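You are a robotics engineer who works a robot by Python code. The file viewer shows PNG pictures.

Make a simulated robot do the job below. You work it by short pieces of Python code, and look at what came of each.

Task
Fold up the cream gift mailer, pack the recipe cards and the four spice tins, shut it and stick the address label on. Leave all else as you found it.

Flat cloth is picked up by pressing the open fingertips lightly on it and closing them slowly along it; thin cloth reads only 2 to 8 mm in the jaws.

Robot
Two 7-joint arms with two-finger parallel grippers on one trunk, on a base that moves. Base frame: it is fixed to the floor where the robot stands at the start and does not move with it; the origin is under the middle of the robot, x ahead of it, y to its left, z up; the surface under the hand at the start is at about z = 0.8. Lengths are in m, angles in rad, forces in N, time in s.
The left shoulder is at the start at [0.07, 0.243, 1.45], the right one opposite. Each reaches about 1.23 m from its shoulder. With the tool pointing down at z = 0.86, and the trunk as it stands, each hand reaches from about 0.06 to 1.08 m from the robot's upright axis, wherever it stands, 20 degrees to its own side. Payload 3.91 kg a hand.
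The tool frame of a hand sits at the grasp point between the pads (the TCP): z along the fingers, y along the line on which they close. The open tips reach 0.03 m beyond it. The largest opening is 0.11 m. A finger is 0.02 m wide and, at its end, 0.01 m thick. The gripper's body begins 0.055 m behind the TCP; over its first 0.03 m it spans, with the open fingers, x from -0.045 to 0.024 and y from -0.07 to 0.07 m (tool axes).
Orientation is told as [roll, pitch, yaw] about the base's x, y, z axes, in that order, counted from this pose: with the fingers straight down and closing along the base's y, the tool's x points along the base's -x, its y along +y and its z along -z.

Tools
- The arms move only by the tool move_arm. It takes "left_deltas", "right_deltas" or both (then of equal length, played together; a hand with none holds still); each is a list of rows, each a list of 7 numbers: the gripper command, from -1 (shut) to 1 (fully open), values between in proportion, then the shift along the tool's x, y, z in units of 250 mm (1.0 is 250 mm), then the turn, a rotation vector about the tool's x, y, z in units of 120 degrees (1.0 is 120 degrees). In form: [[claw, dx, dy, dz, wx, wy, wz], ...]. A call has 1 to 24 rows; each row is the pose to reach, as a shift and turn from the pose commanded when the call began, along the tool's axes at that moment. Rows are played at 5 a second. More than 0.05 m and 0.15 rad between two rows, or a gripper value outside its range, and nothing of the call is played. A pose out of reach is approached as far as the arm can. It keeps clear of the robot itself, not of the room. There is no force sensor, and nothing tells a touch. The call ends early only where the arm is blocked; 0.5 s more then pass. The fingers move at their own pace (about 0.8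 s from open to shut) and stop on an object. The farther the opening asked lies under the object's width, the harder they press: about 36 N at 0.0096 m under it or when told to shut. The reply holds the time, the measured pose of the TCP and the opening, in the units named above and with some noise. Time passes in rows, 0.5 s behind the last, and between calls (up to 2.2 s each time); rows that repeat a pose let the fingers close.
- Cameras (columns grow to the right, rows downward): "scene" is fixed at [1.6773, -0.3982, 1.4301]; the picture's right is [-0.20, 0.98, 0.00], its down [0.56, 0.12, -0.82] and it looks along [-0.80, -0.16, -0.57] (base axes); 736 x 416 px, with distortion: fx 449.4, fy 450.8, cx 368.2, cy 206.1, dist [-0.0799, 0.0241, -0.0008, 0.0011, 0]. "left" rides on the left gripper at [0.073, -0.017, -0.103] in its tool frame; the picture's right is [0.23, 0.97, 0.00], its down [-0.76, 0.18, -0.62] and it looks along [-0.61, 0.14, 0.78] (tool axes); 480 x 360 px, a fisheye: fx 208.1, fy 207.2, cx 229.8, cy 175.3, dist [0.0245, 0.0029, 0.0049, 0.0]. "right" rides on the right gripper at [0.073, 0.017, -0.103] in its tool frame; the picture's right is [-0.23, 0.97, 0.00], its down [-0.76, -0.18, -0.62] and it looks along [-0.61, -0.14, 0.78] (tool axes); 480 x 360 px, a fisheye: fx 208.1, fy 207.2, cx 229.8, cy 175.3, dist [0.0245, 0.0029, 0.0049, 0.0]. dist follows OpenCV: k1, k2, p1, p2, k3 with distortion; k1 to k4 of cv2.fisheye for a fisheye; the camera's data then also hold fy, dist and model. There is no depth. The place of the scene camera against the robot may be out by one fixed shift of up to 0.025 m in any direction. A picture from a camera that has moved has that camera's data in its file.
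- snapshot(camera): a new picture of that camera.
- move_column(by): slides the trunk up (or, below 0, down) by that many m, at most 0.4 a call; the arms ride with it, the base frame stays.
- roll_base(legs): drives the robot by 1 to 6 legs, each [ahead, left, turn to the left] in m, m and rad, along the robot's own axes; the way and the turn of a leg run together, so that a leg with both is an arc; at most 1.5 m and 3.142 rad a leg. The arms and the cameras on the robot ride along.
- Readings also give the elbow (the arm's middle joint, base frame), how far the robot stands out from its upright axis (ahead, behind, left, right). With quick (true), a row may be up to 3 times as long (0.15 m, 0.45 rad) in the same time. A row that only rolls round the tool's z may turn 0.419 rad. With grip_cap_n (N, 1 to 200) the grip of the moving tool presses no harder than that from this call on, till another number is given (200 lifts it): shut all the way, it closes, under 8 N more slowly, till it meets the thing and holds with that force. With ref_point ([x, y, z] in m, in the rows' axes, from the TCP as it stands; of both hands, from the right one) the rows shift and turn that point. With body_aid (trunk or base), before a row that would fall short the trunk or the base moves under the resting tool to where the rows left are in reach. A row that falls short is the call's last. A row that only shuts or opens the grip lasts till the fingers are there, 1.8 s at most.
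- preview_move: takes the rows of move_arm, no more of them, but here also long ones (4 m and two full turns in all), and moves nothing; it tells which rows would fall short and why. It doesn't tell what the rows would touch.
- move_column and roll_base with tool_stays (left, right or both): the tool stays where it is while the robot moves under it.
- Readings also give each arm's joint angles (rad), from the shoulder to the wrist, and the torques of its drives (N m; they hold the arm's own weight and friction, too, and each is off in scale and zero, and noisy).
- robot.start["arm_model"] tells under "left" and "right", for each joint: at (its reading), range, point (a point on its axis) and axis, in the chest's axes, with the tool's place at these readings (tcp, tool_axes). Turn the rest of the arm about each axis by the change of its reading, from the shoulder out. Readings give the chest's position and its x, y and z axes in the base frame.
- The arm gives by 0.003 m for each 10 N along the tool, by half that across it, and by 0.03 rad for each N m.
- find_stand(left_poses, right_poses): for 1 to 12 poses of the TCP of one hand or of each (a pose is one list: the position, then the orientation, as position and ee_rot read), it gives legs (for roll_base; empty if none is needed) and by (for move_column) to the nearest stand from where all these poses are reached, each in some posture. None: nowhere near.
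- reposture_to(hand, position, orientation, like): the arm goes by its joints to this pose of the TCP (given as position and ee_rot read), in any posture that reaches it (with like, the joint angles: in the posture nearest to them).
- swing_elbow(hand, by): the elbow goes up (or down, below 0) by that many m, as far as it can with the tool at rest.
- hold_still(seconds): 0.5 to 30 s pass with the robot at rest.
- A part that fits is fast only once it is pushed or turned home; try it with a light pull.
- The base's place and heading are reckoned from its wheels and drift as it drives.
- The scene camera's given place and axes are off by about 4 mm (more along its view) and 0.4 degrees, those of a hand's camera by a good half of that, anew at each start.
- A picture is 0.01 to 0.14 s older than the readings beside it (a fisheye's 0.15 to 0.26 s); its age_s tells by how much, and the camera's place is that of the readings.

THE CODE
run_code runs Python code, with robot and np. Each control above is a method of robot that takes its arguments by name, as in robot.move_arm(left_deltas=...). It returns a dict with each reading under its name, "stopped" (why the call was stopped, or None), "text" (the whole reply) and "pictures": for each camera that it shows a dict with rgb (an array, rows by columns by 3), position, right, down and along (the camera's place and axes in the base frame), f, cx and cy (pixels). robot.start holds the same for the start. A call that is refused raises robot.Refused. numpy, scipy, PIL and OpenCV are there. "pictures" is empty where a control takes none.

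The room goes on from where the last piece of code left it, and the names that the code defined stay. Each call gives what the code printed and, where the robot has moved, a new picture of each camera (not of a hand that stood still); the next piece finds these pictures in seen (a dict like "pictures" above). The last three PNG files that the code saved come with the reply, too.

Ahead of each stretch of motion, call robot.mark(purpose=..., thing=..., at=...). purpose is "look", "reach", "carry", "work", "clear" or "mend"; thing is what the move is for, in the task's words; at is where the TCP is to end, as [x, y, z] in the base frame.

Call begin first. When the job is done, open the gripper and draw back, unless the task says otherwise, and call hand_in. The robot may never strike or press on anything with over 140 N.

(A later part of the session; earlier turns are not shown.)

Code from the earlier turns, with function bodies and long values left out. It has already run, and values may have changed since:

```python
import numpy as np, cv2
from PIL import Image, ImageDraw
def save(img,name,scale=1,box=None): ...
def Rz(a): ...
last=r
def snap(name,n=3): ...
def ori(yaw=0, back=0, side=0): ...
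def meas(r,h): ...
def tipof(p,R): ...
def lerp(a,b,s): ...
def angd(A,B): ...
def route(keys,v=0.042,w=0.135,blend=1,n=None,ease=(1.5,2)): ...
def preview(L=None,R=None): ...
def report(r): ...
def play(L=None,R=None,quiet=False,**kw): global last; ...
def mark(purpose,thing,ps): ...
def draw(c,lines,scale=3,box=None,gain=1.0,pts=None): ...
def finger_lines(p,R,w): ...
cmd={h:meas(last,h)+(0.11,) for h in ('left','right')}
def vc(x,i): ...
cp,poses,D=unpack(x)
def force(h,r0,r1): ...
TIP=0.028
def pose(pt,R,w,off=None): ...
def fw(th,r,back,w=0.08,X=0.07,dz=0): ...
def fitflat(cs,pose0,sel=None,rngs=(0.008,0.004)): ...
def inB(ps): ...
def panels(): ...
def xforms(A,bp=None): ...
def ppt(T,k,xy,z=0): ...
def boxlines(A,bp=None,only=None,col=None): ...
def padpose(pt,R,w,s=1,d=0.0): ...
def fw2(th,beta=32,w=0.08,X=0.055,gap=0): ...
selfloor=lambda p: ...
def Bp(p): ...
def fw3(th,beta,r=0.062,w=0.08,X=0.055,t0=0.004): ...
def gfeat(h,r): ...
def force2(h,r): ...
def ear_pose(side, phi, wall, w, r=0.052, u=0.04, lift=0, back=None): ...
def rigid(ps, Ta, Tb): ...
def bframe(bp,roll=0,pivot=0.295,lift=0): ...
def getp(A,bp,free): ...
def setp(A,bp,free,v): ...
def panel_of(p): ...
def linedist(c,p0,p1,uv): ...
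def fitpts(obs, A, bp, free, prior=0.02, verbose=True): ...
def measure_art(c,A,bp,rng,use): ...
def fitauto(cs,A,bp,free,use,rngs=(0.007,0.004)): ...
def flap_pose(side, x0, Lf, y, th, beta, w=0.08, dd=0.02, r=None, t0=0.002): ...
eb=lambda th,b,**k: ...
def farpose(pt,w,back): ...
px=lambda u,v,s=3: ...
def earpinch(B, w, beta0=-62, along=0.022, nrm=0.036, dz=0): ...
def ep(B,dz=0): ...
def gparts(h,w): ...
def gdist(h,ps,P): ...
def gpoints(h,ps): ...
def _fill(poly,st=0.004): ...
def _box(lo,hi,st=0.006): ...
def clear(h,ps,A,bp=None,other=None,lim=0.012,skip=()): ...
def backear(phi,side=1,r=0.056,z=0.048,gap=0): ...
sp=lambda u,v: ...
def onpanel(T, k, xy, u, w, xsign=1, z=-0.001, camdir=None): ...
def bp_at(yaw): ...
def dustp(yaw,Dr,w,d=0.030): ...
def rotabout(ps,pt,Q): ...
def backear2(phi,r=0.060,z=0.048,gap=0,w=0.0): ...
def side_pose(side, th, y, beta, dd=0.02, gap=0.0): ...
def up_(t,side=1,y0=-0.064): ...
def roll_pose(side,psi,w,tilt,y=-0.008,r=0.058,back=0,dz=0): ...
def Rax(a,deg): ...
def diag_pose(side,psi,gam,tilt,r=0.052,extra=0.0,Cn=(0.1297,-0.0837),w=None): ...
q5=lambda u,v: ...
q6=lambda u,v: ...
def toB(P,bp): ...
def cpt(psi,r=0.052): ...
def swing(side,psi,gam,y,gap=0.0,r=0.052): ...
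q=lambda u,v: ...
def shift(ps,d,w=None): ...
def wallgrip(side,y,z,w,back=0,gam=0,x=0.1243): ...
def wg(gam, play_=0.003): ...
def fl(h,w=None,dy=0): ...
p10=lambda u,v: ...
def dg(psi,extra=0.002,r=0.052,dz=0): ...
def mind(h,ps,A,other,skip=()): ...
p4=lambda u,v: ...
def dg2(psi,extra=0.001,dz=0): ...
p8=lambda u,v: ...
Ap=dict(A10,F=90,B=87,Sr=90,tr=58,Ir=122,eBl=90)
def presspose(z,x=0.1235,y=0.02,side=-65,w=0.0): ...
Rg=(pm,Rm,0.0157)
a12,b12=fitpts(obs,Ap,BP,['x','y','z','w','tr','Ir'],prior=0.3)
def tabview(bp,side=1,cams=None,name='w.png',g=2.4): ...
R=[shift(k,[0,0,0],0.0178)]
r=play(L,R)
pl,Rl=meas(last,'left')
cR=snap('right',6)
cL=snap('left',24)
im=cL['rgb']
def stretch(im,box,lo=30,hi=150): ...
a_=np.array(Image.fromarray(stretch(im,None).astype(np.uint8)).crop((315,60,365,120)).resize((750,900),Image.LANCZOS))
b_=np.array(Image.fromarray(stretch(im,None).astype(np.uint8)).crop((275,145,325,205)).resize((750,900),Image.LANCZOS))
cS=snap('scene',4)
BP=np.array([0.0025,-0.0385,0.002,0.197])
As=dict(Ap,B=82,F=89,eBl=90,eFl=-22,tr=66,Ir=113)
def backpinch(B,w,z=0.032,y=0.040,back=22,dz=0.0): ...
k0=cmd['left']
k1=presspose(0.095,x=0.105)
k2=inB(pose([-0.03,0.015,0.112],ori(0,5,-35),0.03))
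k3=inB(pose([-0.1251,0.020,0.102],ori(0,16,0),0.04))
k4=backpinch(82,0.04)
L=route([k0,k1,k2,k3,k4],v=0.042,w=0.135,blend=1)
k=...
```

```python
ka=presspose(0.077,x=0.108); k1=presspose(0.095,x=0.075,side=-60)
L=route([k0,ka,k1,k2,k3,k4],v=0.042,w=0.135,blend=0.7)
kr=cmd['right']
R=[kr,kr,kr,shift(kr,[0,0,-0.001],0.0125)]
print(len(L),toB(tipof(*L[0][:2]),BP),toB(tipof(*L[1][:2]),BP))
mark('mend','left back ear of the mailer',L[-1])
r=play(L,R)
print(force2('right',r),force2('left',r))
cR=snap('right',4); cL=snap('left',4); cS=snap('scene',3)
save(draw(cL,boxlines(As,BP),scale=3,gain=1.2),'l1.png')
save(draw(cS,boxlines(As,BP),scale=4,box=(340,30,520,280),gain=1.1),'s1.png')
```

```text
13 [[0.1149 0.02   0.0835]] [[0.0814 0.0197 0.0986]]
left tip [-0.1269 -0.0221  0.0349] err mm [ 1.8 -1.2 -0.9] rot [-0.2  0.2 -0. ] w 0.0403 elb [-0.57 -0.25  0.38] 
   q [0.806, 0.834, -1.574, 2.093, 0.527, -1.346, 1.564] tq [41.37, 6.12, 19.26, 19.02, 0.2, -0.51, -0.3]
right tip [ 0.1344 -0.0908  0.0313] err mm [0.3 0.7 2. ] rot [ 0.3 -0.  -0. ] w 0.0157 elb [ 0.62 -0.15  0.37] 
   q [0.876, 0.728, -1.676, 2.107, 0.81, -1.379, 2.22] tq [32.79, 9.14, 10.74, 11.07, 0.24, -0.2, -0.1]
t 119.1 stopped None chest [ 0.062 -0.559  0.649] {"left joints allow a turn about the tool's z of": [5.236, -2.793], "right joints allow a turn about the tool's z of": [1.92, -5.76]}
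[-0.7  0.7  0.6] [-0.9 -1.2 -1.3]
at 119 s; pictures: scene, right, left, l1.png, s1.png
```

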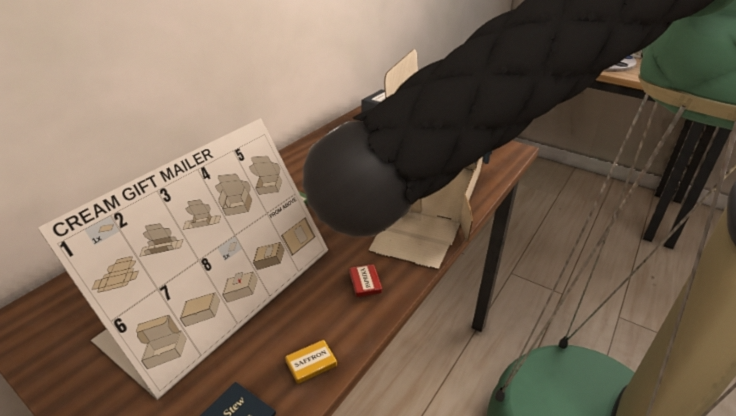

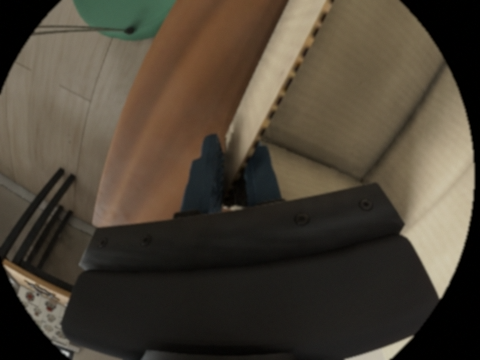

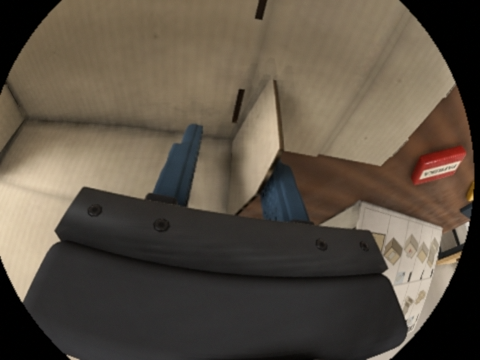

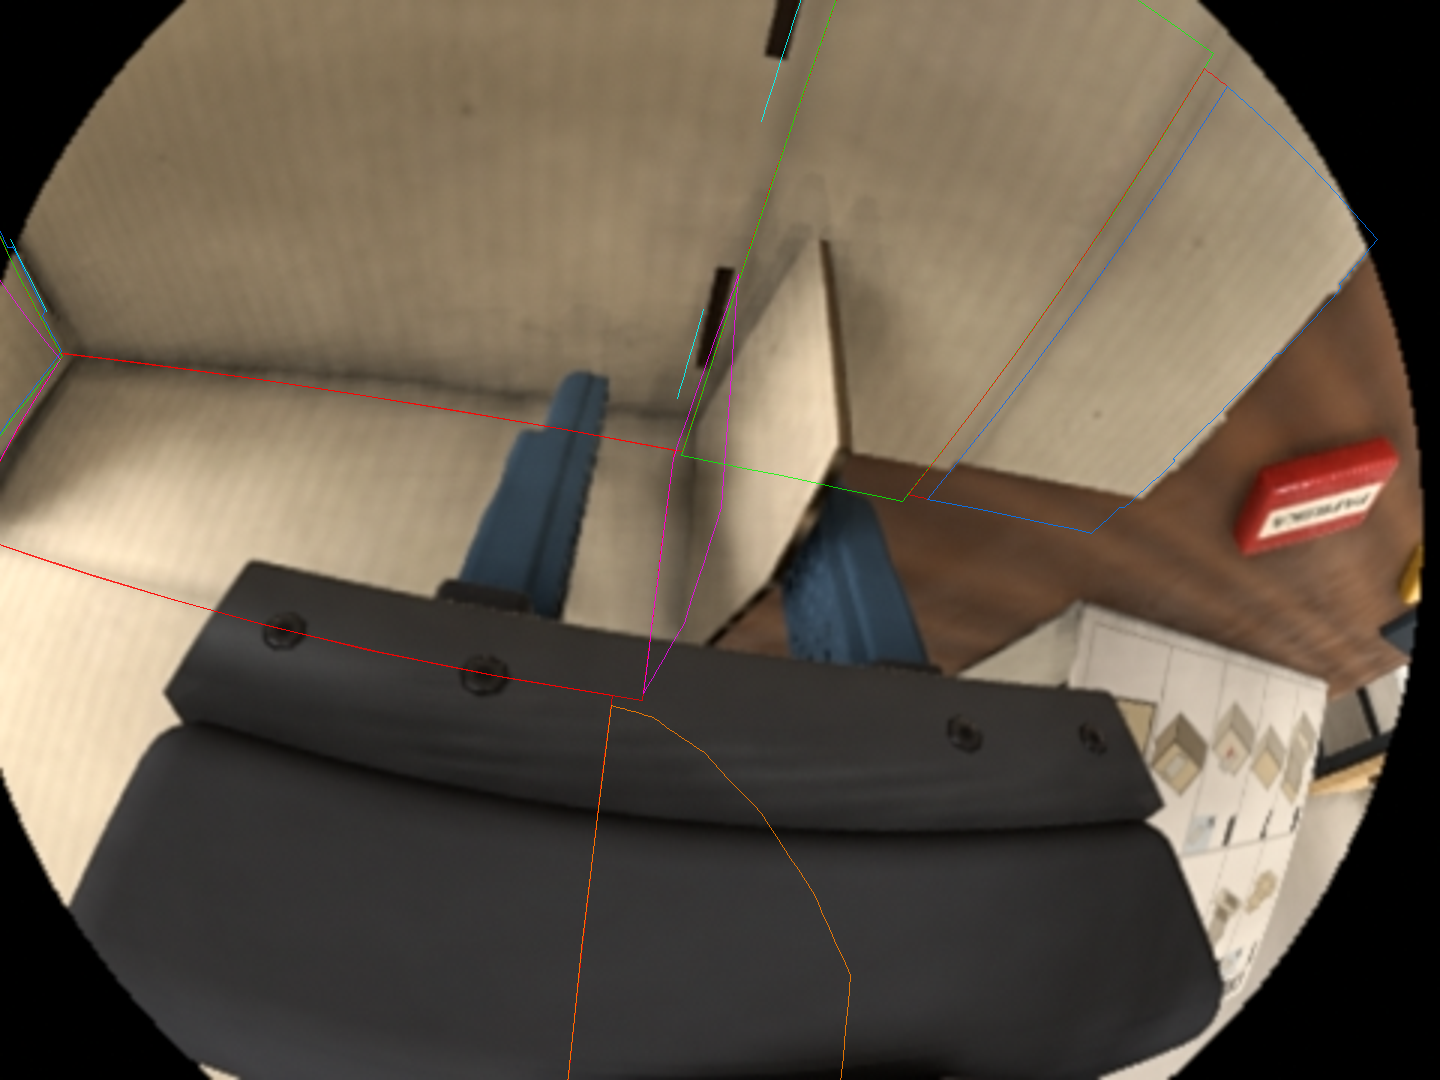

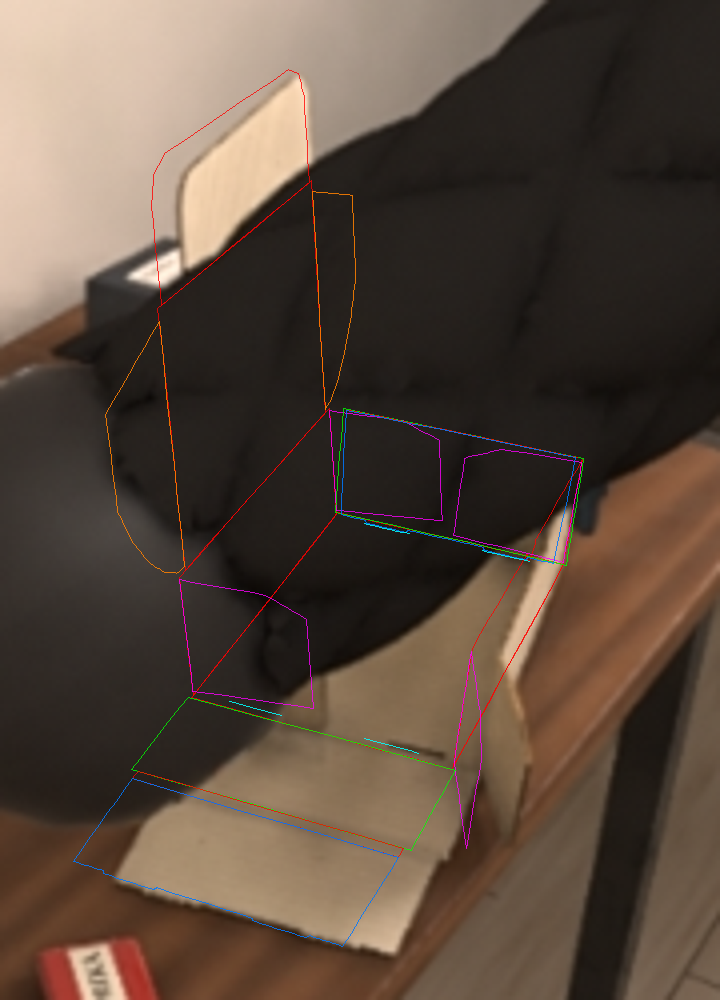

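```python
def pb(u,v,s,box): return np.array([u/s+box[0]-0.5,v/s+box[1]-0.5])
sb=lambda u,v:pb(u,v,4,(340,30))
obs=[(cL,'floor',(-D['slx'],-0.026),px(777,57)),(cL,'floor',(-D['slx'],0.026),px(726,268)),(cL,'floor',(-D['slx'],0.059),px(703,368)),(cL,'Il',(-D['si'],0.076),px(1144,498)),(cL,'Ir',(D['si'],0.076),px(72,360)),
 (cL,'floor',((0,0.080),(0.1,0.080)),px(400,382)),(cL,'eBl',(-D['ex'],0.0845),px(824,240)),(cL,'eBl',(-D['ex'],0.144),px(845,450)),(cL,'eBl',(-0.178,0.1565),px(772,585)),
 (cS,'Il',(-D['si'],-0.076),sb(397,954)),(cS,'Il',(-D['si'],0.076),sb(115,880)),(cS,'T',((-0.05,D['ty']),(0.05,D['ty'])),sb(240,125)),(cS,'T',((-D['tx'],0.33),(-D['tx'],0.37)),sb(180,220)),(cS,'eFl',(-D['ex'],-0.0845),sb(512,845)),(cS,'F',(-D['wx'],-D['fw']),sb(503,655))]
a13,b13=fitpts(obs,dict(As,eBl=75),BP+[0,-0.008,0,0.07],['x','y','w','B','eBl','eFl','F','lid'],prior=0.3)
a14,b14=fitpts(obs,dict(As,eBl=75),BP+[0,-0.008,0,0.07],['x','y','z','w','B','eBl','eFl','F','lid','rx','ry'],prior=0.3)
save(draw(cL,boxlines(a13,b13),scale=3,gain=1.2),'l1.png')
save(draw(cR,boxlines(a13,b13),scale=3,gain=1.2),'r1.png')
tabview(b13,1,[cR])
for h in ('left','right'):
    p,R=meas(last,h); print(h,'tip in box',toB(tipof(p,R),b13), clear(h,(p,R,last[h+'_grip_width']),a13,b13))
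```

```text
res [-1.2  1.  -0.  -0.5  0.2 -0.5 -0.5 -0.1  0.9 -0.6 -0.1 -0.5 -2.6 -0.   0.5  1.3  0.  -0.4  0.3 -0.3  0.4  0.7 -0.5 -0.1  1.6 -0.1 -1.2] [ 0.003  -0.044   0.002   0.2676] {'F': 88.0, 'eFr': 90, 'eFl': -24.8, 'eBl': 79.6, 'B': 83.9, 'eBr': 90, 'Dr': 0, 'ry': 0, 'rx': 0, 'lid': 0.2, 'Sr': 90, 'tr': 66, 'Ir': 113}
res [-1.   0.6  0.  -0.4  0.2 -0.3 -0.1  0.4  0.3 -0.6  0.1 -0.5 -2.9  0.   0.3  1.3  0.4 -0.2  0.  -0.2  0.   0.9 -0.6 -0.1  1.3 -0.1 -1.5] [ 0.0031 -0.0444  0.0027  0.267 ] {'F': 88.3, 'eFr': 90, 'eFl': -24.5, 'eBl': 79.7, 'B': 84.1, 'eBr': 90, 'Dr': 0, 'ry': 0.0, 'rx': 0.0, 'lid': -0.2, 'Sr': 90, 'tr': 66, 'Ir': 113}
left tip in box [[-0.1194  0.0555  0.0329]] ['eBl/fin+ 6']
right tip in box [[ 0.1143 -0.0799  0.0293]] ['F/fin- -1', 'eFr/fin- -1', 'Sr/tip- -1', 'tr/fin- 3', 'Ir/tip+ 2']
at 119 s; pictures: l1.png, r1.png, w.png
```

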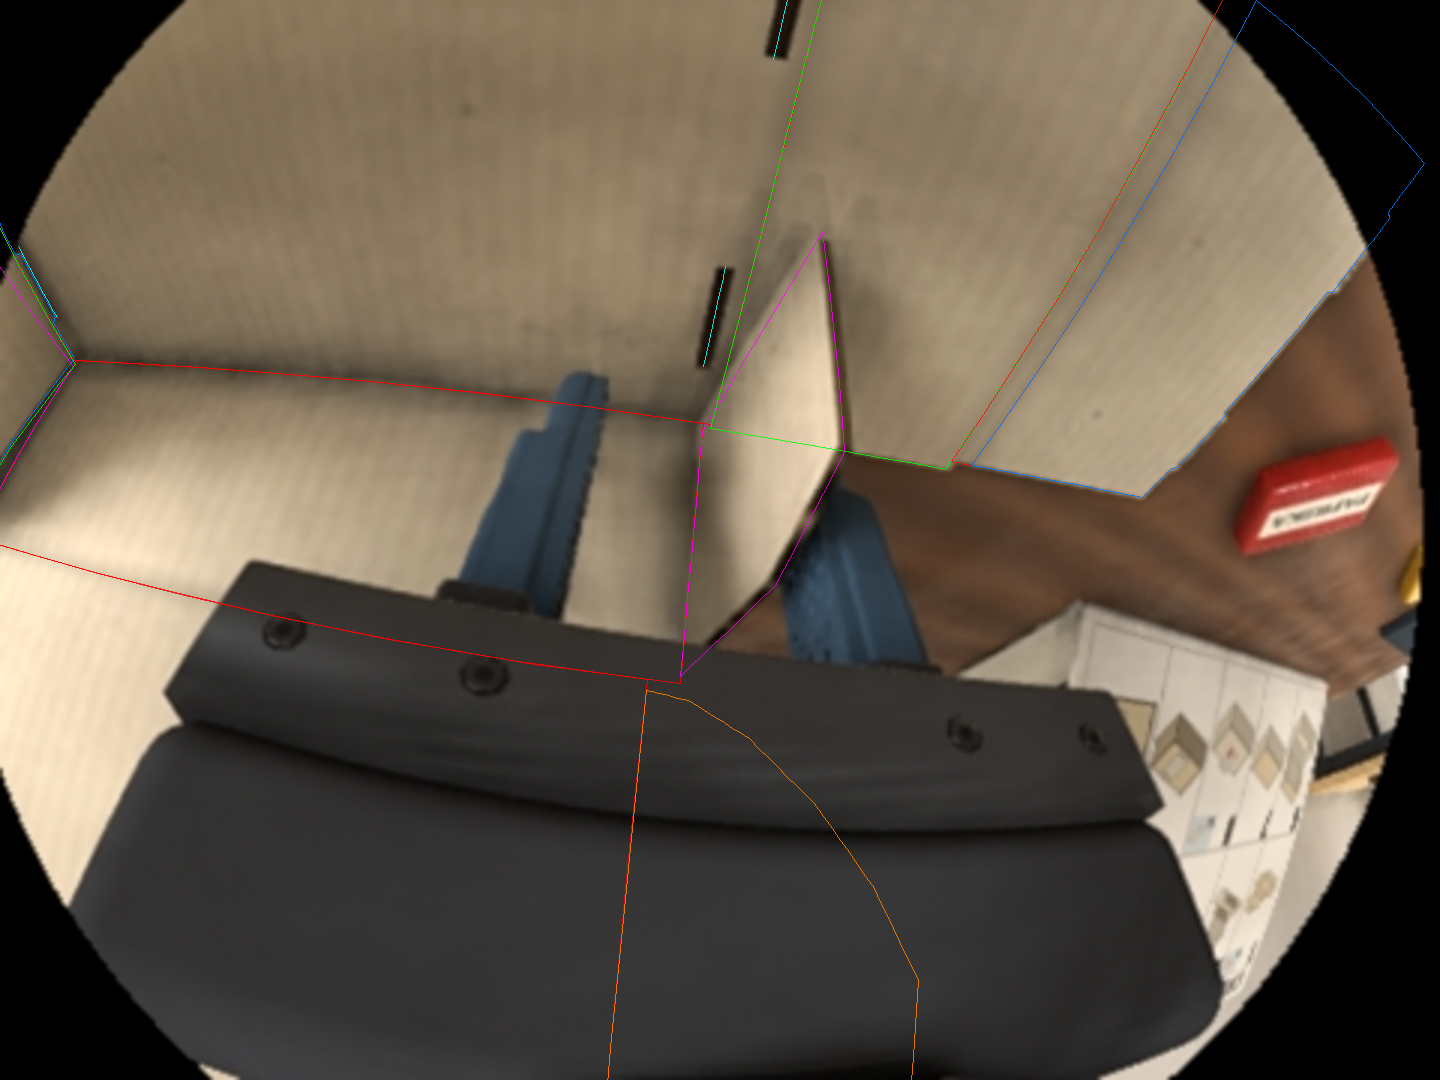

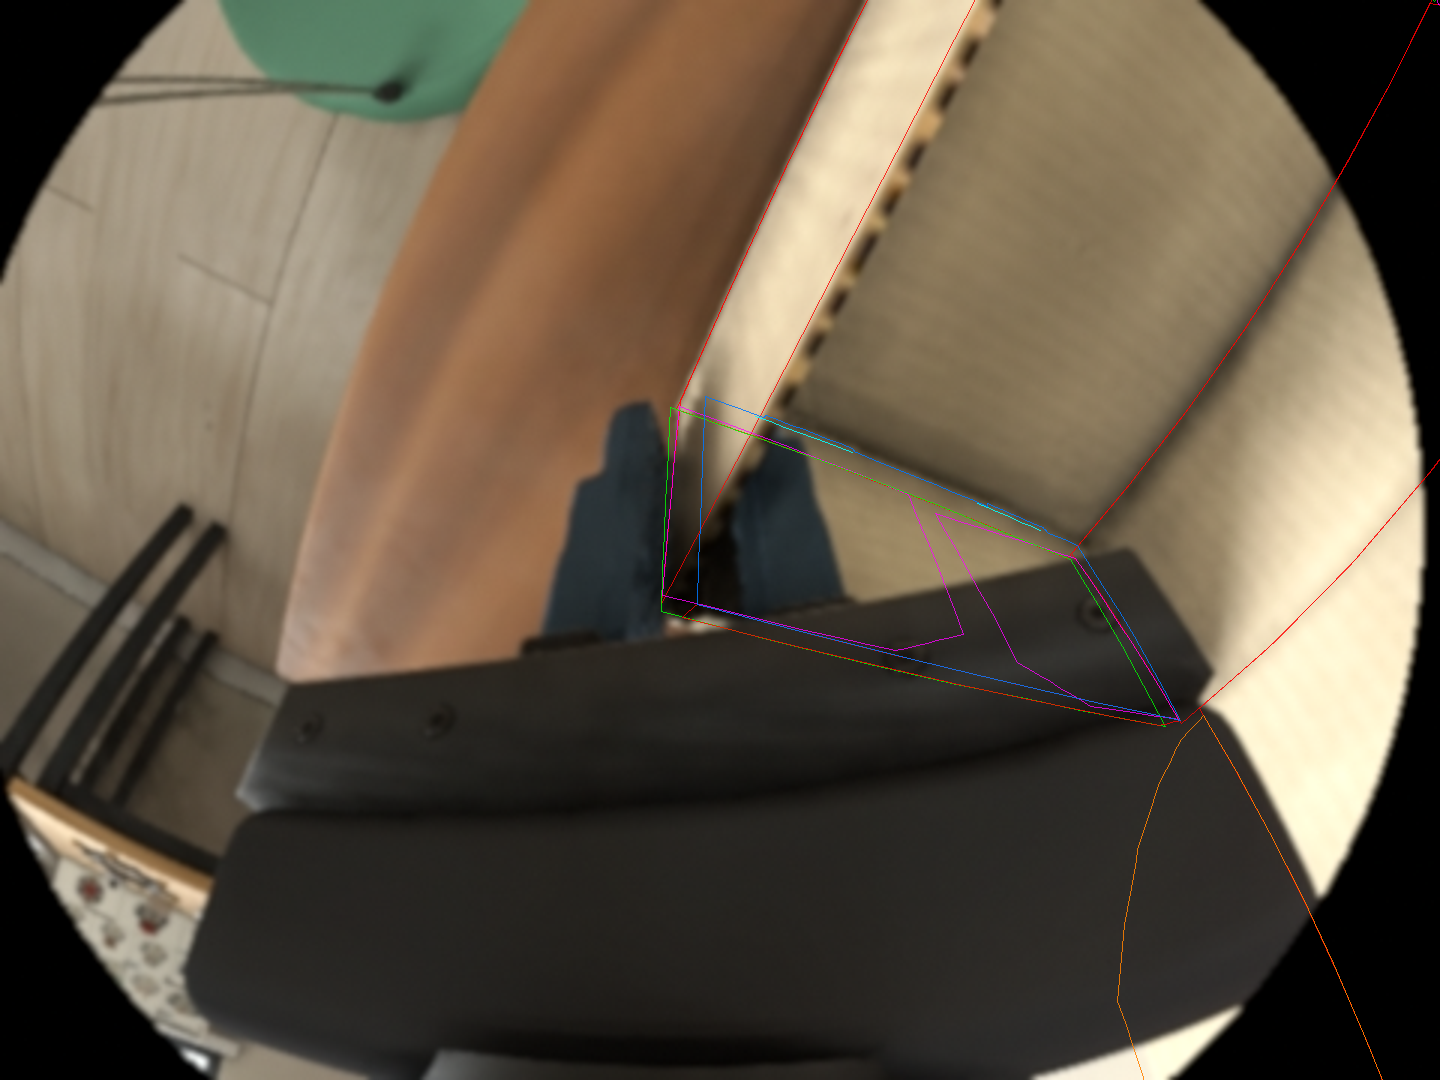

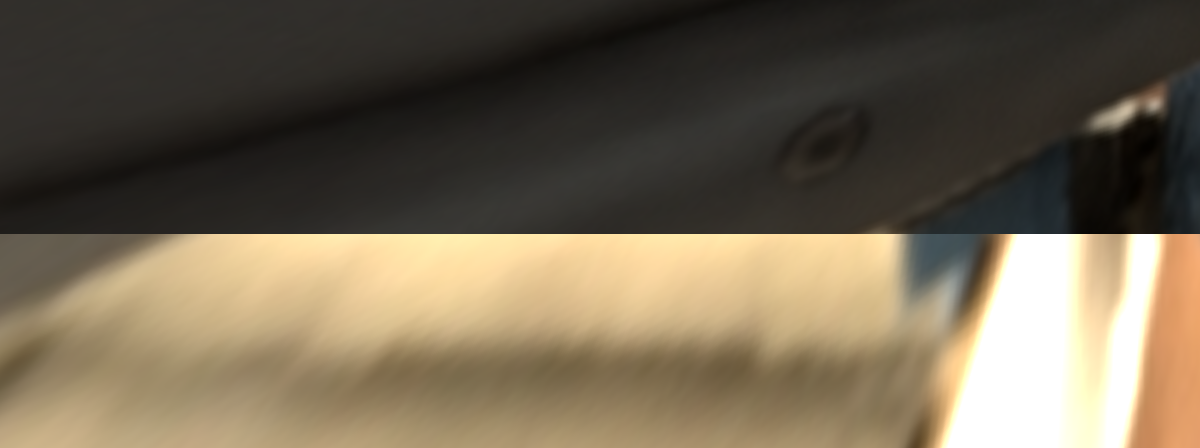

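```python
BP=b13.copy(); As=dict(a13)
def frontpinch(F,w,x=-0.05,z=0.035,side=-22):
    ps=inB(pose([x,-D['fy'],z],ori(-90,0,side),w))
    return rotabout(ps,Bp([0,-D['fy'],0.002]),Rax(Rz(BP[3])@[1,0,0],90-F))
def straddle(side,gam,beta,z,yin,gin,gout=0.001,xin=0.1203,xout=0.1292):
    R=Rz(-side*np.radians(gam))@ori(0,beta,0); s=side
    ex,ey,ez=R[:,0],R[:,1],R[:,2]; n=-s*ey   # from the inner to the outer pad
    h=(0.084-z)/np.cos(np.radians(beta))
    oi=max(s*(a*0.01*ex)[0] for a in (-1,1)); oo=min(s*(a*0.01*ex-b*ez)[0] for a in (-1,1) for b in (0,h))
    x0=xin-gin-oi; g=(xout+gout-oo-x0)/(s*n[0]); w=g-0.002
    return inB(pose([s*x0,yin,z],R,w,(0,s*g/2,TIP)))
k0=cmd['left']; pm,Rm=meas(last,'right'); Rg=(pm,Rm,0.0157)
k1=inB(pose([-0.112,0.027,0.050],ori(-8,16,0),0.04)); k2=inB(pose([-0.082,0.020,0.056],ori(-16,14,-2),0.04)); k3=inB(pose([-0.066,-0.02,0.104],ori(-45,10,-10),0.04))
k4=frontpinch(88,0.04,x=-0.066,z=0.105); k5=frontpinch(88,0.04)
L=route([k0,k1,k2,k3,k4,k5],v=0.042,w=0.135,blend=0.7)
print(len(L))
for k in L: print(toB(tipof(k[0],k[1]),BP).round(3),round(k[2],3),clear('left',k,As,BP,Rg))
RR=[straddle(1,47,0,0.031,-0.066,0.006),straddle(1,39,0,0.031,-0.060,0.007),straddle(1,31,1,0.031,-0.053,0.007),straddle(1,23,3.5,0.030,-0.045,0.007),straddle(1,15.5,7,0.028,-0.036,0.006),straddle(1,8.5,11.5,0.025,-0.027,0.005),straddle(1,2.5,16,0.022,-0.019,0.004),straddle(1,0,18,0.019,-0.015,0.003)]
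pv=cmd['right']
for k in RR: print(toB(tipof(k[0],k[1]),BP).round(4),round(k[2],4),round(angd(pv[1],k[1]),3),clear('right',k,dict(As,Ir=106),BP,frontpinch(88,0))); pv=k
preview(L,None); preview(None,RR)
```

```text
15
[[-0.117  0.045  0.04 ]] 0.04 ['eBl/fin+ 3']
[[-0.098  0.024  0.051]] 0.04 ['eBl/fin+ 4']
[[-0.08   0.015  0.06 ]] 0.04 []
[[-0.076  0.005  0.072]] 0.04 []
[[-0.071 -0.006  0.085]] 0.04 []
[[-0.067 -0.017  0.098]] 0.04 []
[[-0.066 -0.027  0.102]] 0.04 []
[[-0.066 -0.038  0.102]] 0.04 []
[[-0.066 -0.048  0.102]] 0.04 []
[[-0.066 -0.059  0.103]] 0.04 []
[[-0.066 -0.07   0.103]] 0.04 []
[[-0.066 -0.08   0.102]] 0.04 []
[[-0.059 -0.084  0.074]] 0.04 []
[[-0.052 -0.083  0.043]] 0.04 []
[[-0.05  -0.082  0.033]] 0.04 []
[[ 0.1222 -0.0824  0.029 ]] 0.0428 0.135 ['F/tip+ 9', 'eFr/tip+ 11', 'tr/fin+ 6', 'Ir/tip+ -1']
[[ 0.1217 -0.0719  0.029 ]] 0.0359 0.14 ['F/fin- 9', 'eFr/fin- 9', 'Sr/fin- 7', 'tr/fin+ 7', 'Ir/tip+ 1']
[[ 0.122  -0.0613  0.029 ]] 0.0303 0.141 ['F/tip- 7', 'eFr/fin- 5', 'Sr/fin- 2', 'tr/fin- 2', 'Ir/tip+ 1']
[[ 0.1224 -0.0505  0.028 ]] 0.0262 0.146 ['eFr/fin- 5', 'Sr/fin- 2', 'tr/fin- 3', 'Ir/tip+ 1']
[[ 0.1232 -0.0392  0.026 ]] 0.0219 0.144 ['eFr/fin- 5', 'Sr/fin- 2', 'tr/fin- 2', 'Ir/tip+ -1']
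[[ 0.1236 -0.0285  0.023 ]] 0.0178 0.145 ['eFr/fin- 5', 'Sr/fin- 2', 'tr/fin- 2', 'Ir/tip+ -2']
[[ 0.1236 -0.0193  0.02  ]] 0.0135 0.131 ['eFr/fin- 5', 'Sr/fin- 2', 'tr/fin- 2', 'Ir/tip+ -4']
[[ 0.1237 -0.015   0.017 ]] 0.0109 0.056 ['eFr/tip- 5', 'Sr/fin- 2', 'tr/fin- 2', 'Ir/tip+ -5']
every row is in reach
every row is in reach
at 119 s; pictures: scene
```

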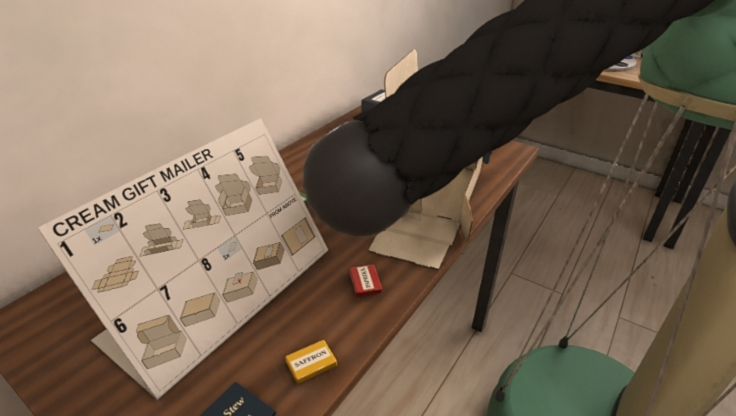

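```python
kr=cmd['right']
mark('reach','front wall of the mailer',L[-1])
r=play(L,[shift(kr,[0,0,-0.001],0.006)])
print(force2('right',r),force2('left',r))
cR=snap('right',4); cL=snap('left',4); cS=snap('scene',3)
save(draw(cL,boxlines(dict(As,eBl=90),BP)+fl('left'),scale=3,gain=1.2),'l1.png')
save(draw(cR,boxlines(dict(As,eBl=90),BP),scale=3,gain=1.2),'r1.png')
save(draw(cS,boxlines(dict(As,eBl=90),BP),scale=4,box=(340,30,520,280),gain=1.1),'s1.png')
```

```text
left tip [-0.0209 -0.1362  0.034 ] err mm [ 2.7  0.4 -0.9] rot [0.  0.3 0.4] w 0.0403 elb [-0.56 -0.2   0.42] 
   q [0.979, 0.808, -1.913, 2.199, 0.572, -0.906, 0.337] tq [39.25, 4.06, 16.96, 20.56, 0.28, -0.42, -0.24]
right tip [ 0.1343 -0.0903  0.0308] err mm [0.3 1.  2.5] rot [ 0.7 -0.  -0.4] w 0.0134 elb [ 0.62 -0.15  0.37] 
   q [0.874, 0.728, -1.676, 2.107, 0.801, -1.379, 2.225] tq [31.72, 9.02, 9.76, 10.19, 0.78, -0.17, -0.28]
t 122.9 stopped None chest [ 0.062 -0.559  0.65 ] {"left joints allow a turn about the tool's z of": [4.014, -4.014], "right joints allow a turn about the tool's z of": [1.92, -5.76]}
[-0.6  1.6  3. ] [ 0.5 -0.8 -2.8]
at 123 s; pictures: scene, left, l1.png, r1.png, s1.png
```

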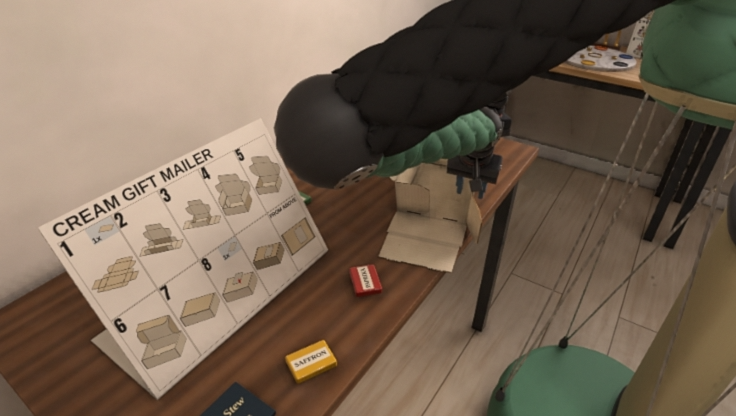

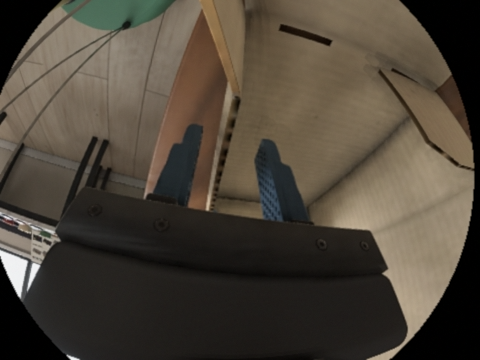

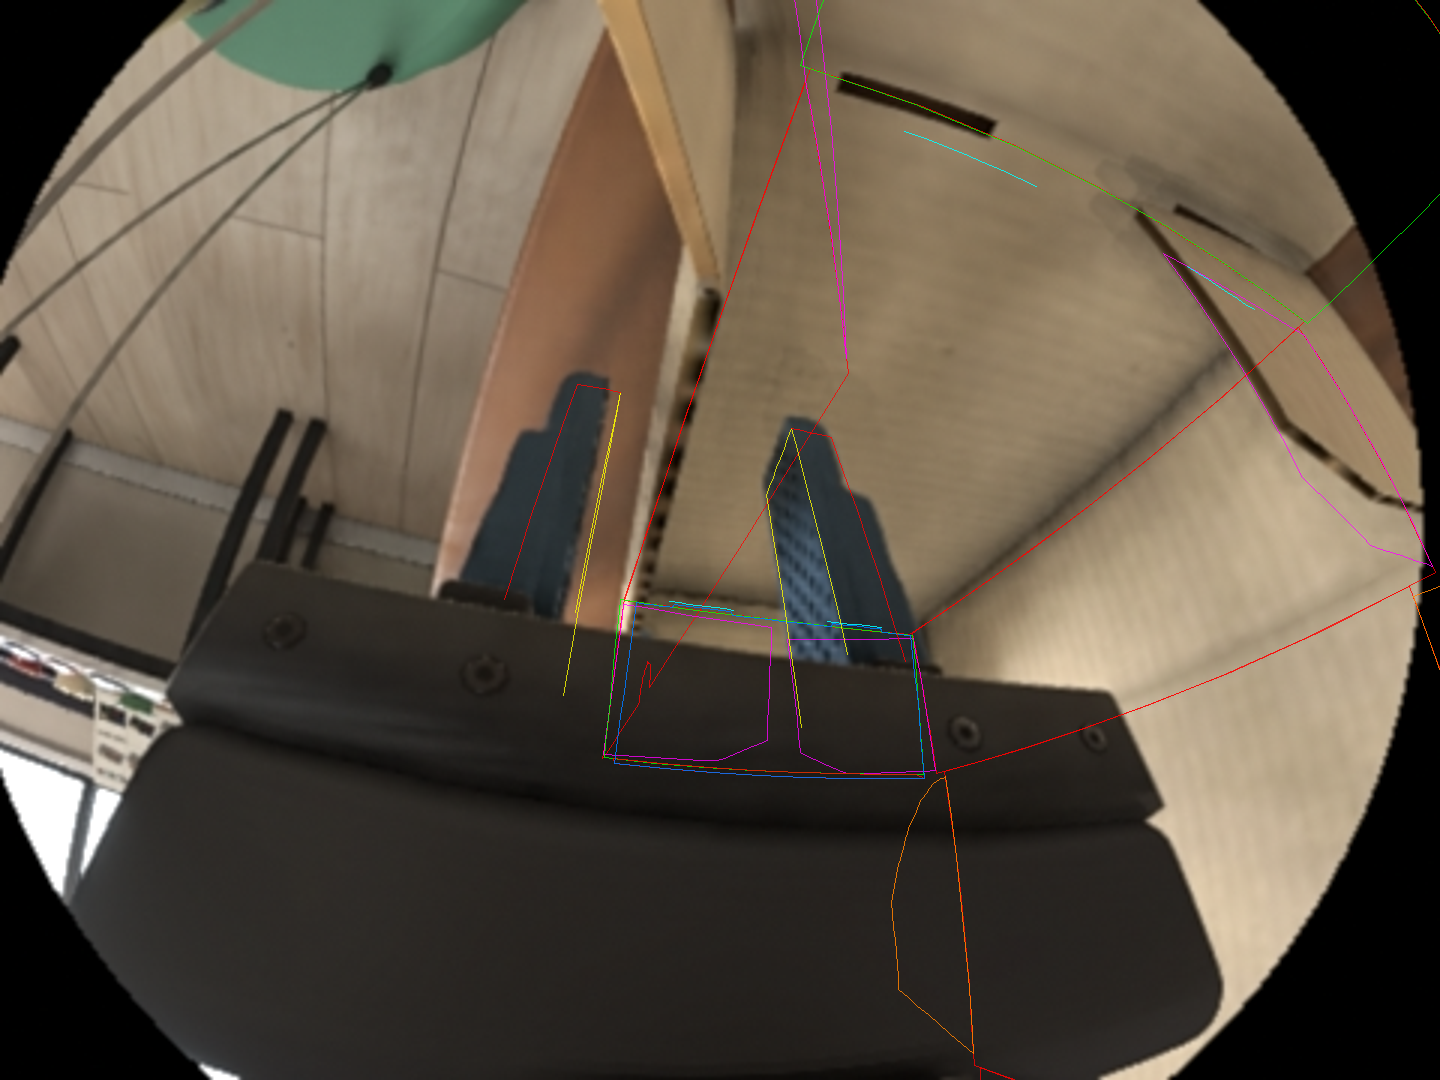

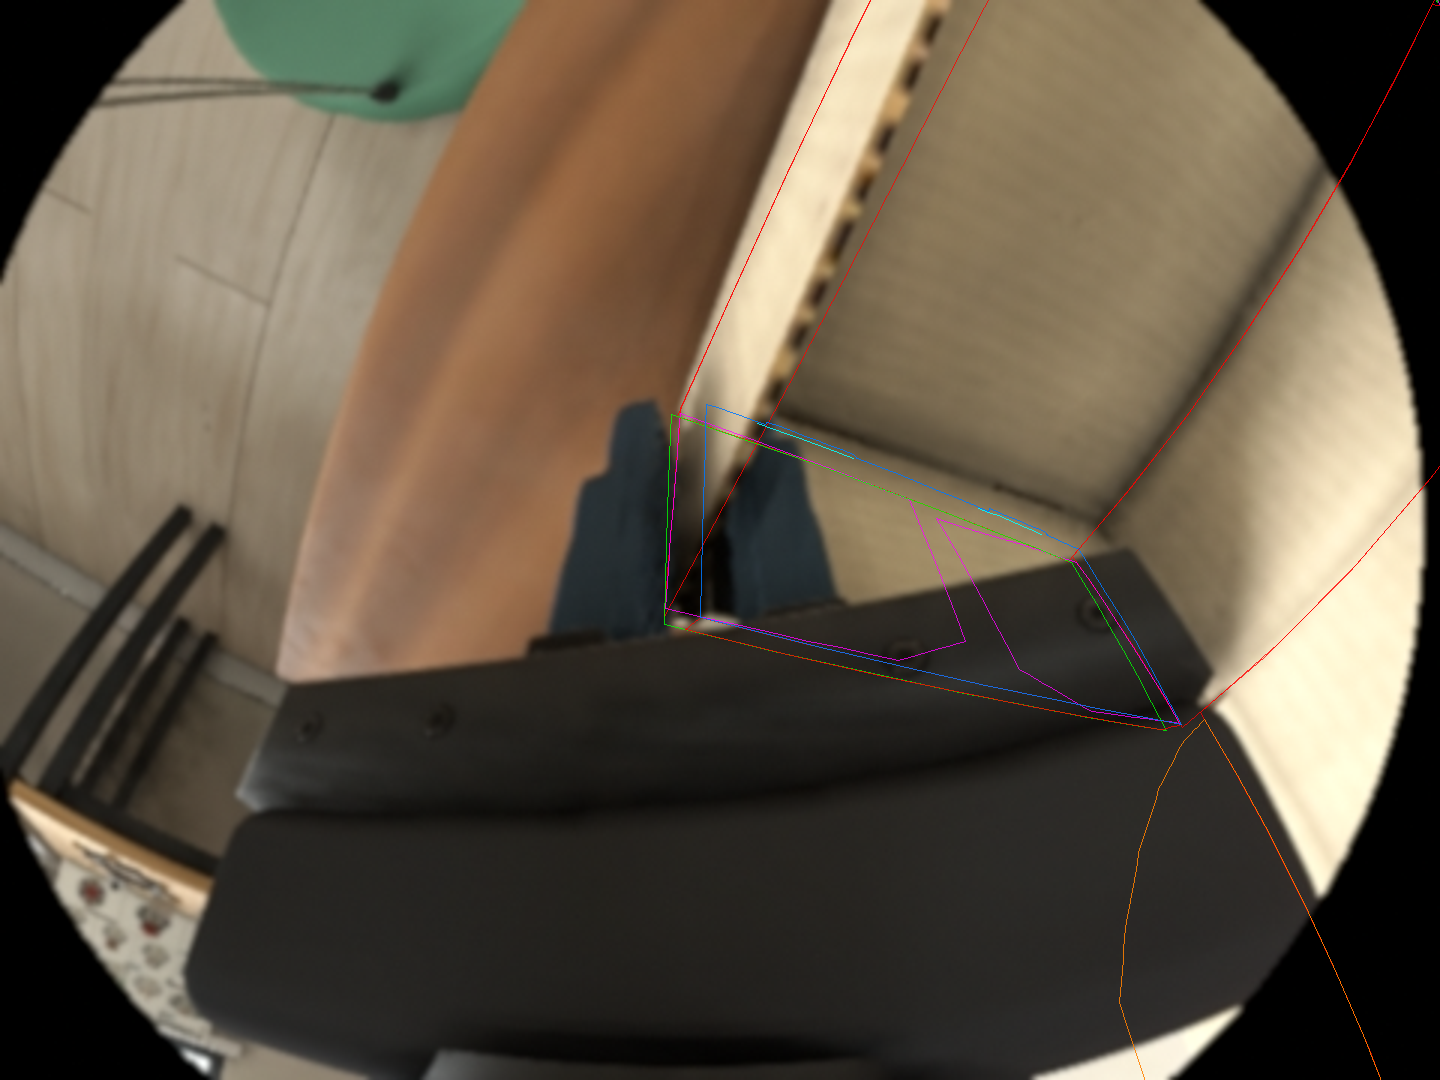

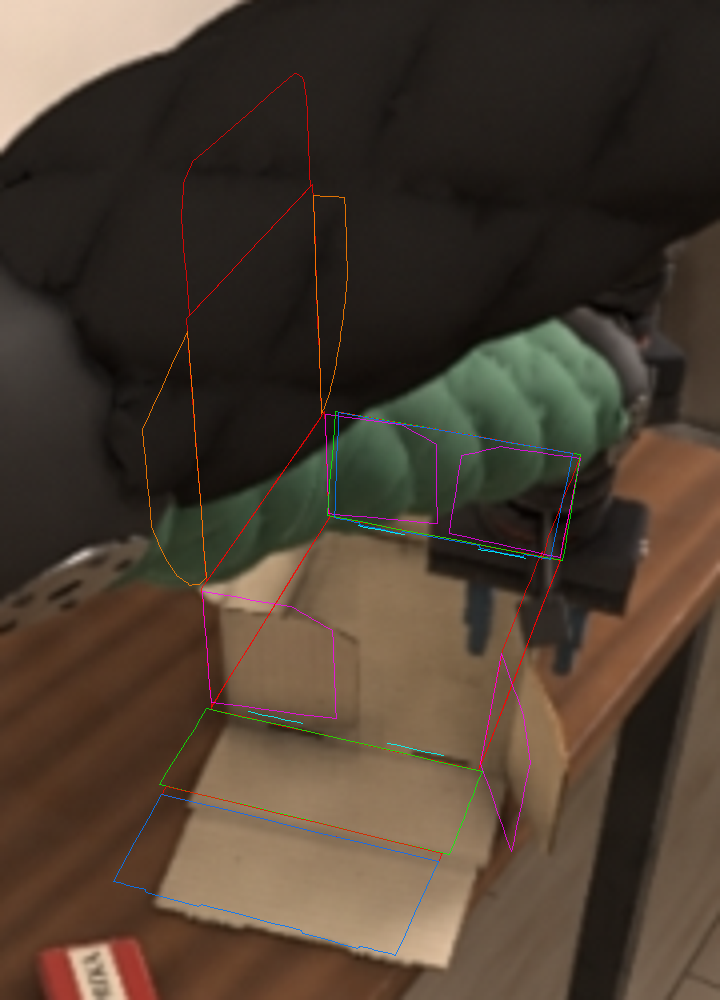

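```python
obs=[(cL,'floor',(-D['slx'],-0.026),px(993,129)),(cL,'floor',(-D['slx'],-0.059),px(840,82)),(cL,'floor',(-D['slx'],0.026),px(1177,209)),(cL,'Sl',((-D['fx'],0.0832),(-D['so'],0.0832)),px(1352,228)),
 (cL,'floor',((0,0.080),(0.1,0.080)),px(1100,463)),(cL,'floor',((0,0.080),(0.1,0.080)),px(950,595)),(cL,'eBl',(-D['ex'],0.0845),px(1138,210)),(cL,'eBl',(-D['ex'],0.144),px(1283,426)),(cL,'eBl',(-0.178,0.1565),px(1378,496)),
 (cL,'F',(-D['wx'],-D['fw']),px(708,290)),(cL,'F',((0,-D['fw']),(0.1,-D['fw'])),px(645,600)),(cL,'B',((0,D['bw']),(0.1,D['bw'])),px(1250,640)),
 (cR,'F',((0,-D['fy']),(0.1,-D['fy'])),px(832,0)),(cR,'F',((0,-D['fw']),(0.1,-D['fw'])),px(935,15)),(cR,'F',((0,-D['fw']),(0.1,-D['fw'])),px(785,365)),(cR,'floor',((0,0.080),(0.1,0.080)),px(1310,195)),(cR,'Ir',(D['si'],0.076),px(1105,527)),(cR,'F',(D['wx'],-D['fy']),px(683,428)),
 (cS,'Il',(-D['si'],-0.076),sb(447,968)),(cS,'Il',(-D['si'],0.076),sb(153,905)),(cS,'eFl',(-D['ex'],-0.0845),sb(548,852))]
a15,b15=fitpts(obs,dict(As,eBl=88),BP+[0.002,-0.008,0,0.07],['x','y','w','B','eBl','eFl','F'],prior=0.3)
save(draw(cL,boxlines(a15,b15),scale=2.5,gain=1.2),'l1.png')
save(draw(cR,boxlines(a15,b15),scale=2.5,gain=1.2),'r1.png')
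for h in ('left','right'):
    p,R=meas(last,h); print(h,'tip in box',toB(tipof(p,R),b15), clear(h,(p,R,last[h+'_grip_width']),a15,b15))
```

```text
res [  0.3  -0.2   0.2  -0.7  -0.8   0.2  -0.5   3.1   1.9  -3.3  -3.1   0.2   0.    0.    1.9   0.3   4.6  -1.4   3.7   0.6   0.1  -0.1  -0.7  -1.4  -2.5   0.7
 -11.5  -0.3   1.7  -0.1   1.4   0.1   2.5] [-0.0042 -0.0549  0.002   0.33  ] {'F': 89.2, 'eFr': 90, 'eFl': -24.5, 'eBl': 92.6, 'B': 85.1, 'eBr': 90, 'Dr': 0, 'ry': 0, 'rx': 0, 'lid': 0.2, 'Sr': 90, 'tr': 66, 'Ir': 113}
left tip in box [[-0.0421 -0.0715  0.032 ]] ['F/tip- 10']
right tip in box [[ 0.1196 -0.0784  0.0288]] ['F/fin- 2', 'eFr/fin+ 1', 'Sr/tip- -1', 'tr/fin+ -2', 'Ir/tip+ -2']
at 123 s; pictures: l1.png, r1.png
```

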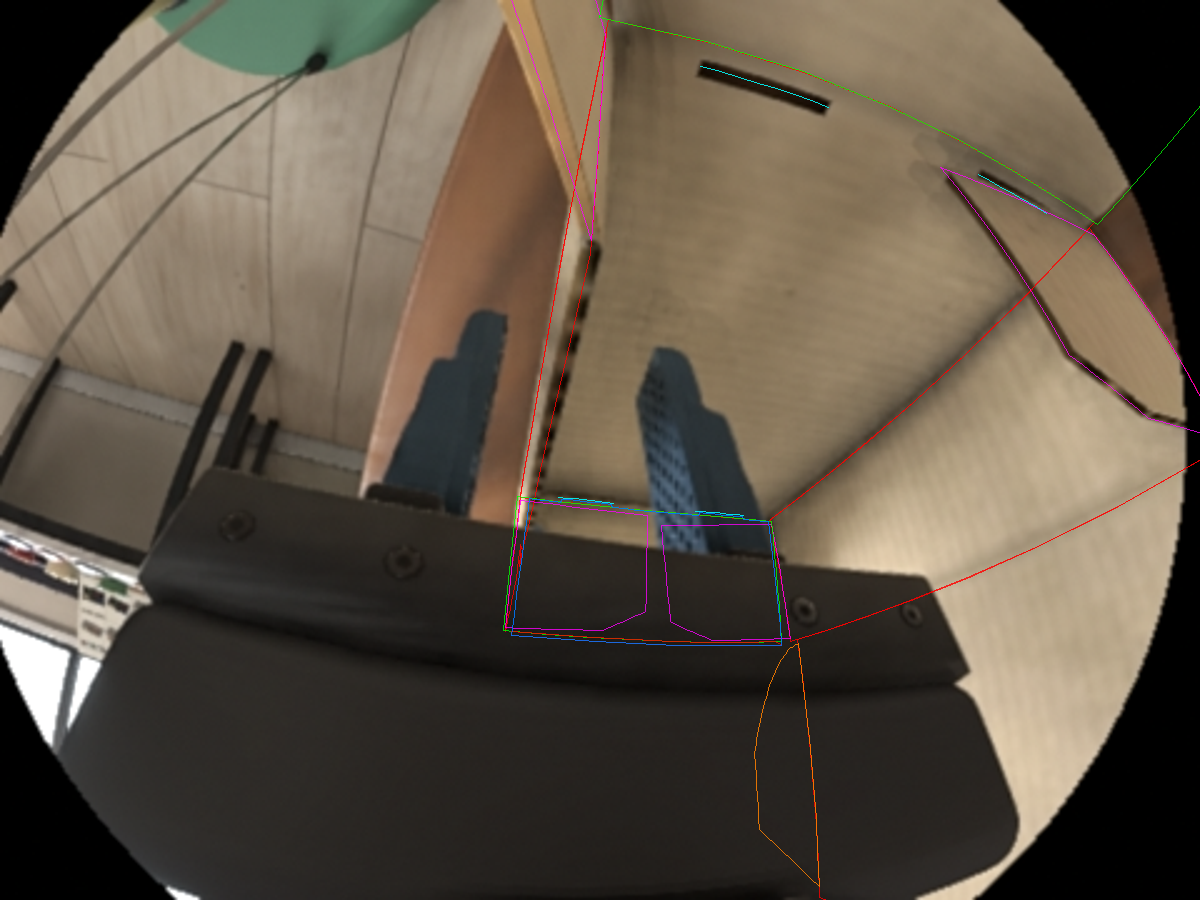

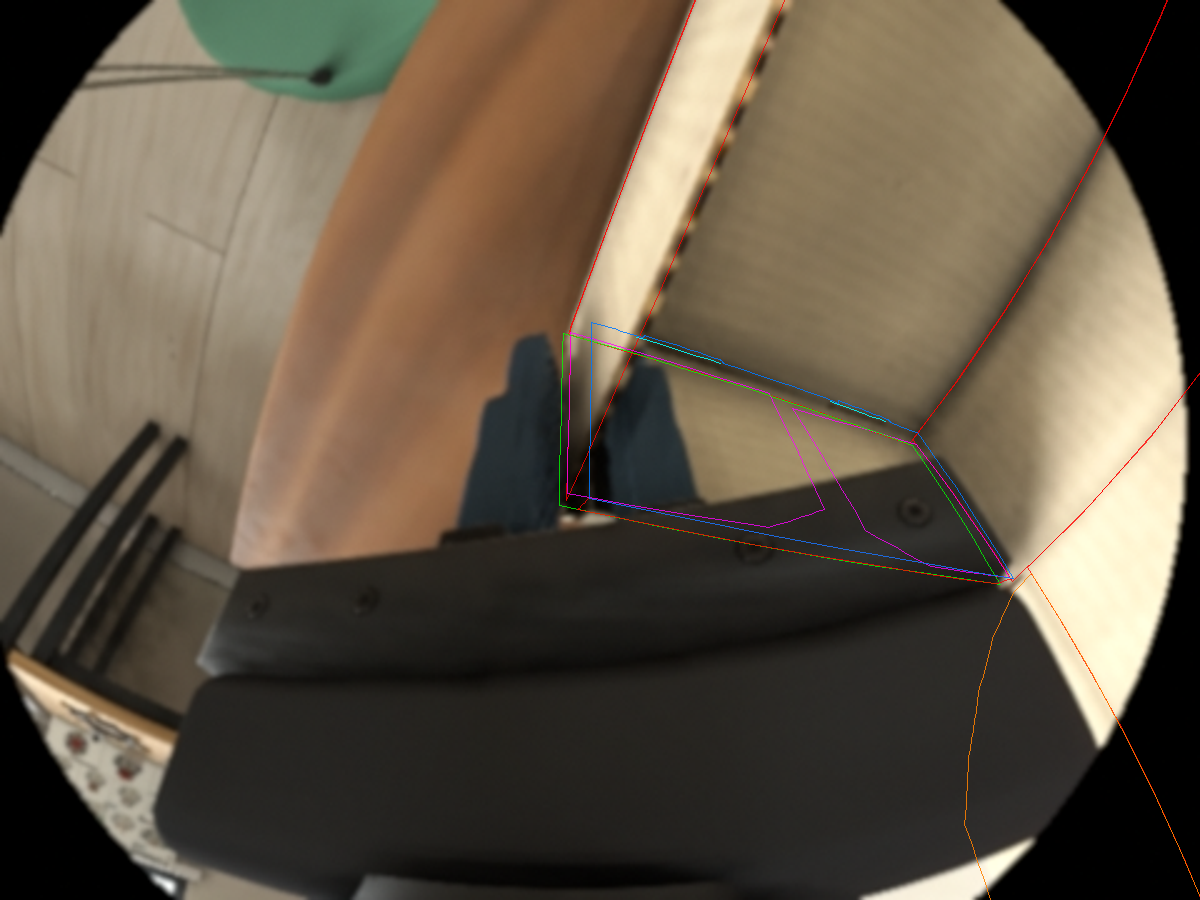

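```python
BP=b15.copy(); BP[:2]+=0.002*np.array([np.cos(BP[3]),np.sin(BP[3])]); As=dict(a15)
kf=frontpinch(88.5,0.02,x=-0.043,z=0.032); off=np.array([-0.002,0,0])
L=[shift(lerp(cmd['left'],kf,0.7),off,0.03),shift(kf,off,0.016),shift(kf,off,0.0),shift(kf,off+[0,0,-0.004],0.0),shift(kf,off+[0,0,-0.009],0.0)]
mark('reach','front wall of the mailer',L[-1])
r=play(L,None)
print(force2('right',r),force2('left',r))
cR=snap('right',4); cL=snap('left',4)
save(draw(cL,boxlines(As,BP),scale=2.5,gain=1.2),'l1.png')
save(draw(cR,boxlines(As,BP),scale=4,box=(170,0,470,240),gain=1.3),'r1.png')
```

```text
left tip [-0.018  -0.1451  0.0301] err mm [0.5 0.5 7.2] rot [0.1 0.1 0.5] w 0.0027 elb [-0.56 -0.21  0.41] 
   q [0.937, 0.806, -1.888, 2.208, 0.529, -0.935, 0.41] tq [26.81, 6.05, 7.81, 9.63, 0.56, -0.87, -0.48]
right tip [ 0.1341 -0.0909  0.0308] err mm [0.  0.4 2.5] rot [ 0.6 -0.1 -0.2] w 0.0132 elb [ 0.62 -0.15  0.37] 
   q [0.874, 0.724, -1.677, 2.103, 0.805, -1.379, 2.222] tq [31.38, 9.81, 10.21, 9.87, 0.53, -0.49, -0.18]
t 124.6 stopped None chest [ 0.063 -0.561  0.65 ] {"left joints allow a turn about the tool's z of": [4.189, -4.014]}
[-1.8  1.2  3. ] [-5.7 -2.7 28.9]
at 125 s; pictures: scene, left, l1.png, r1.png
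```

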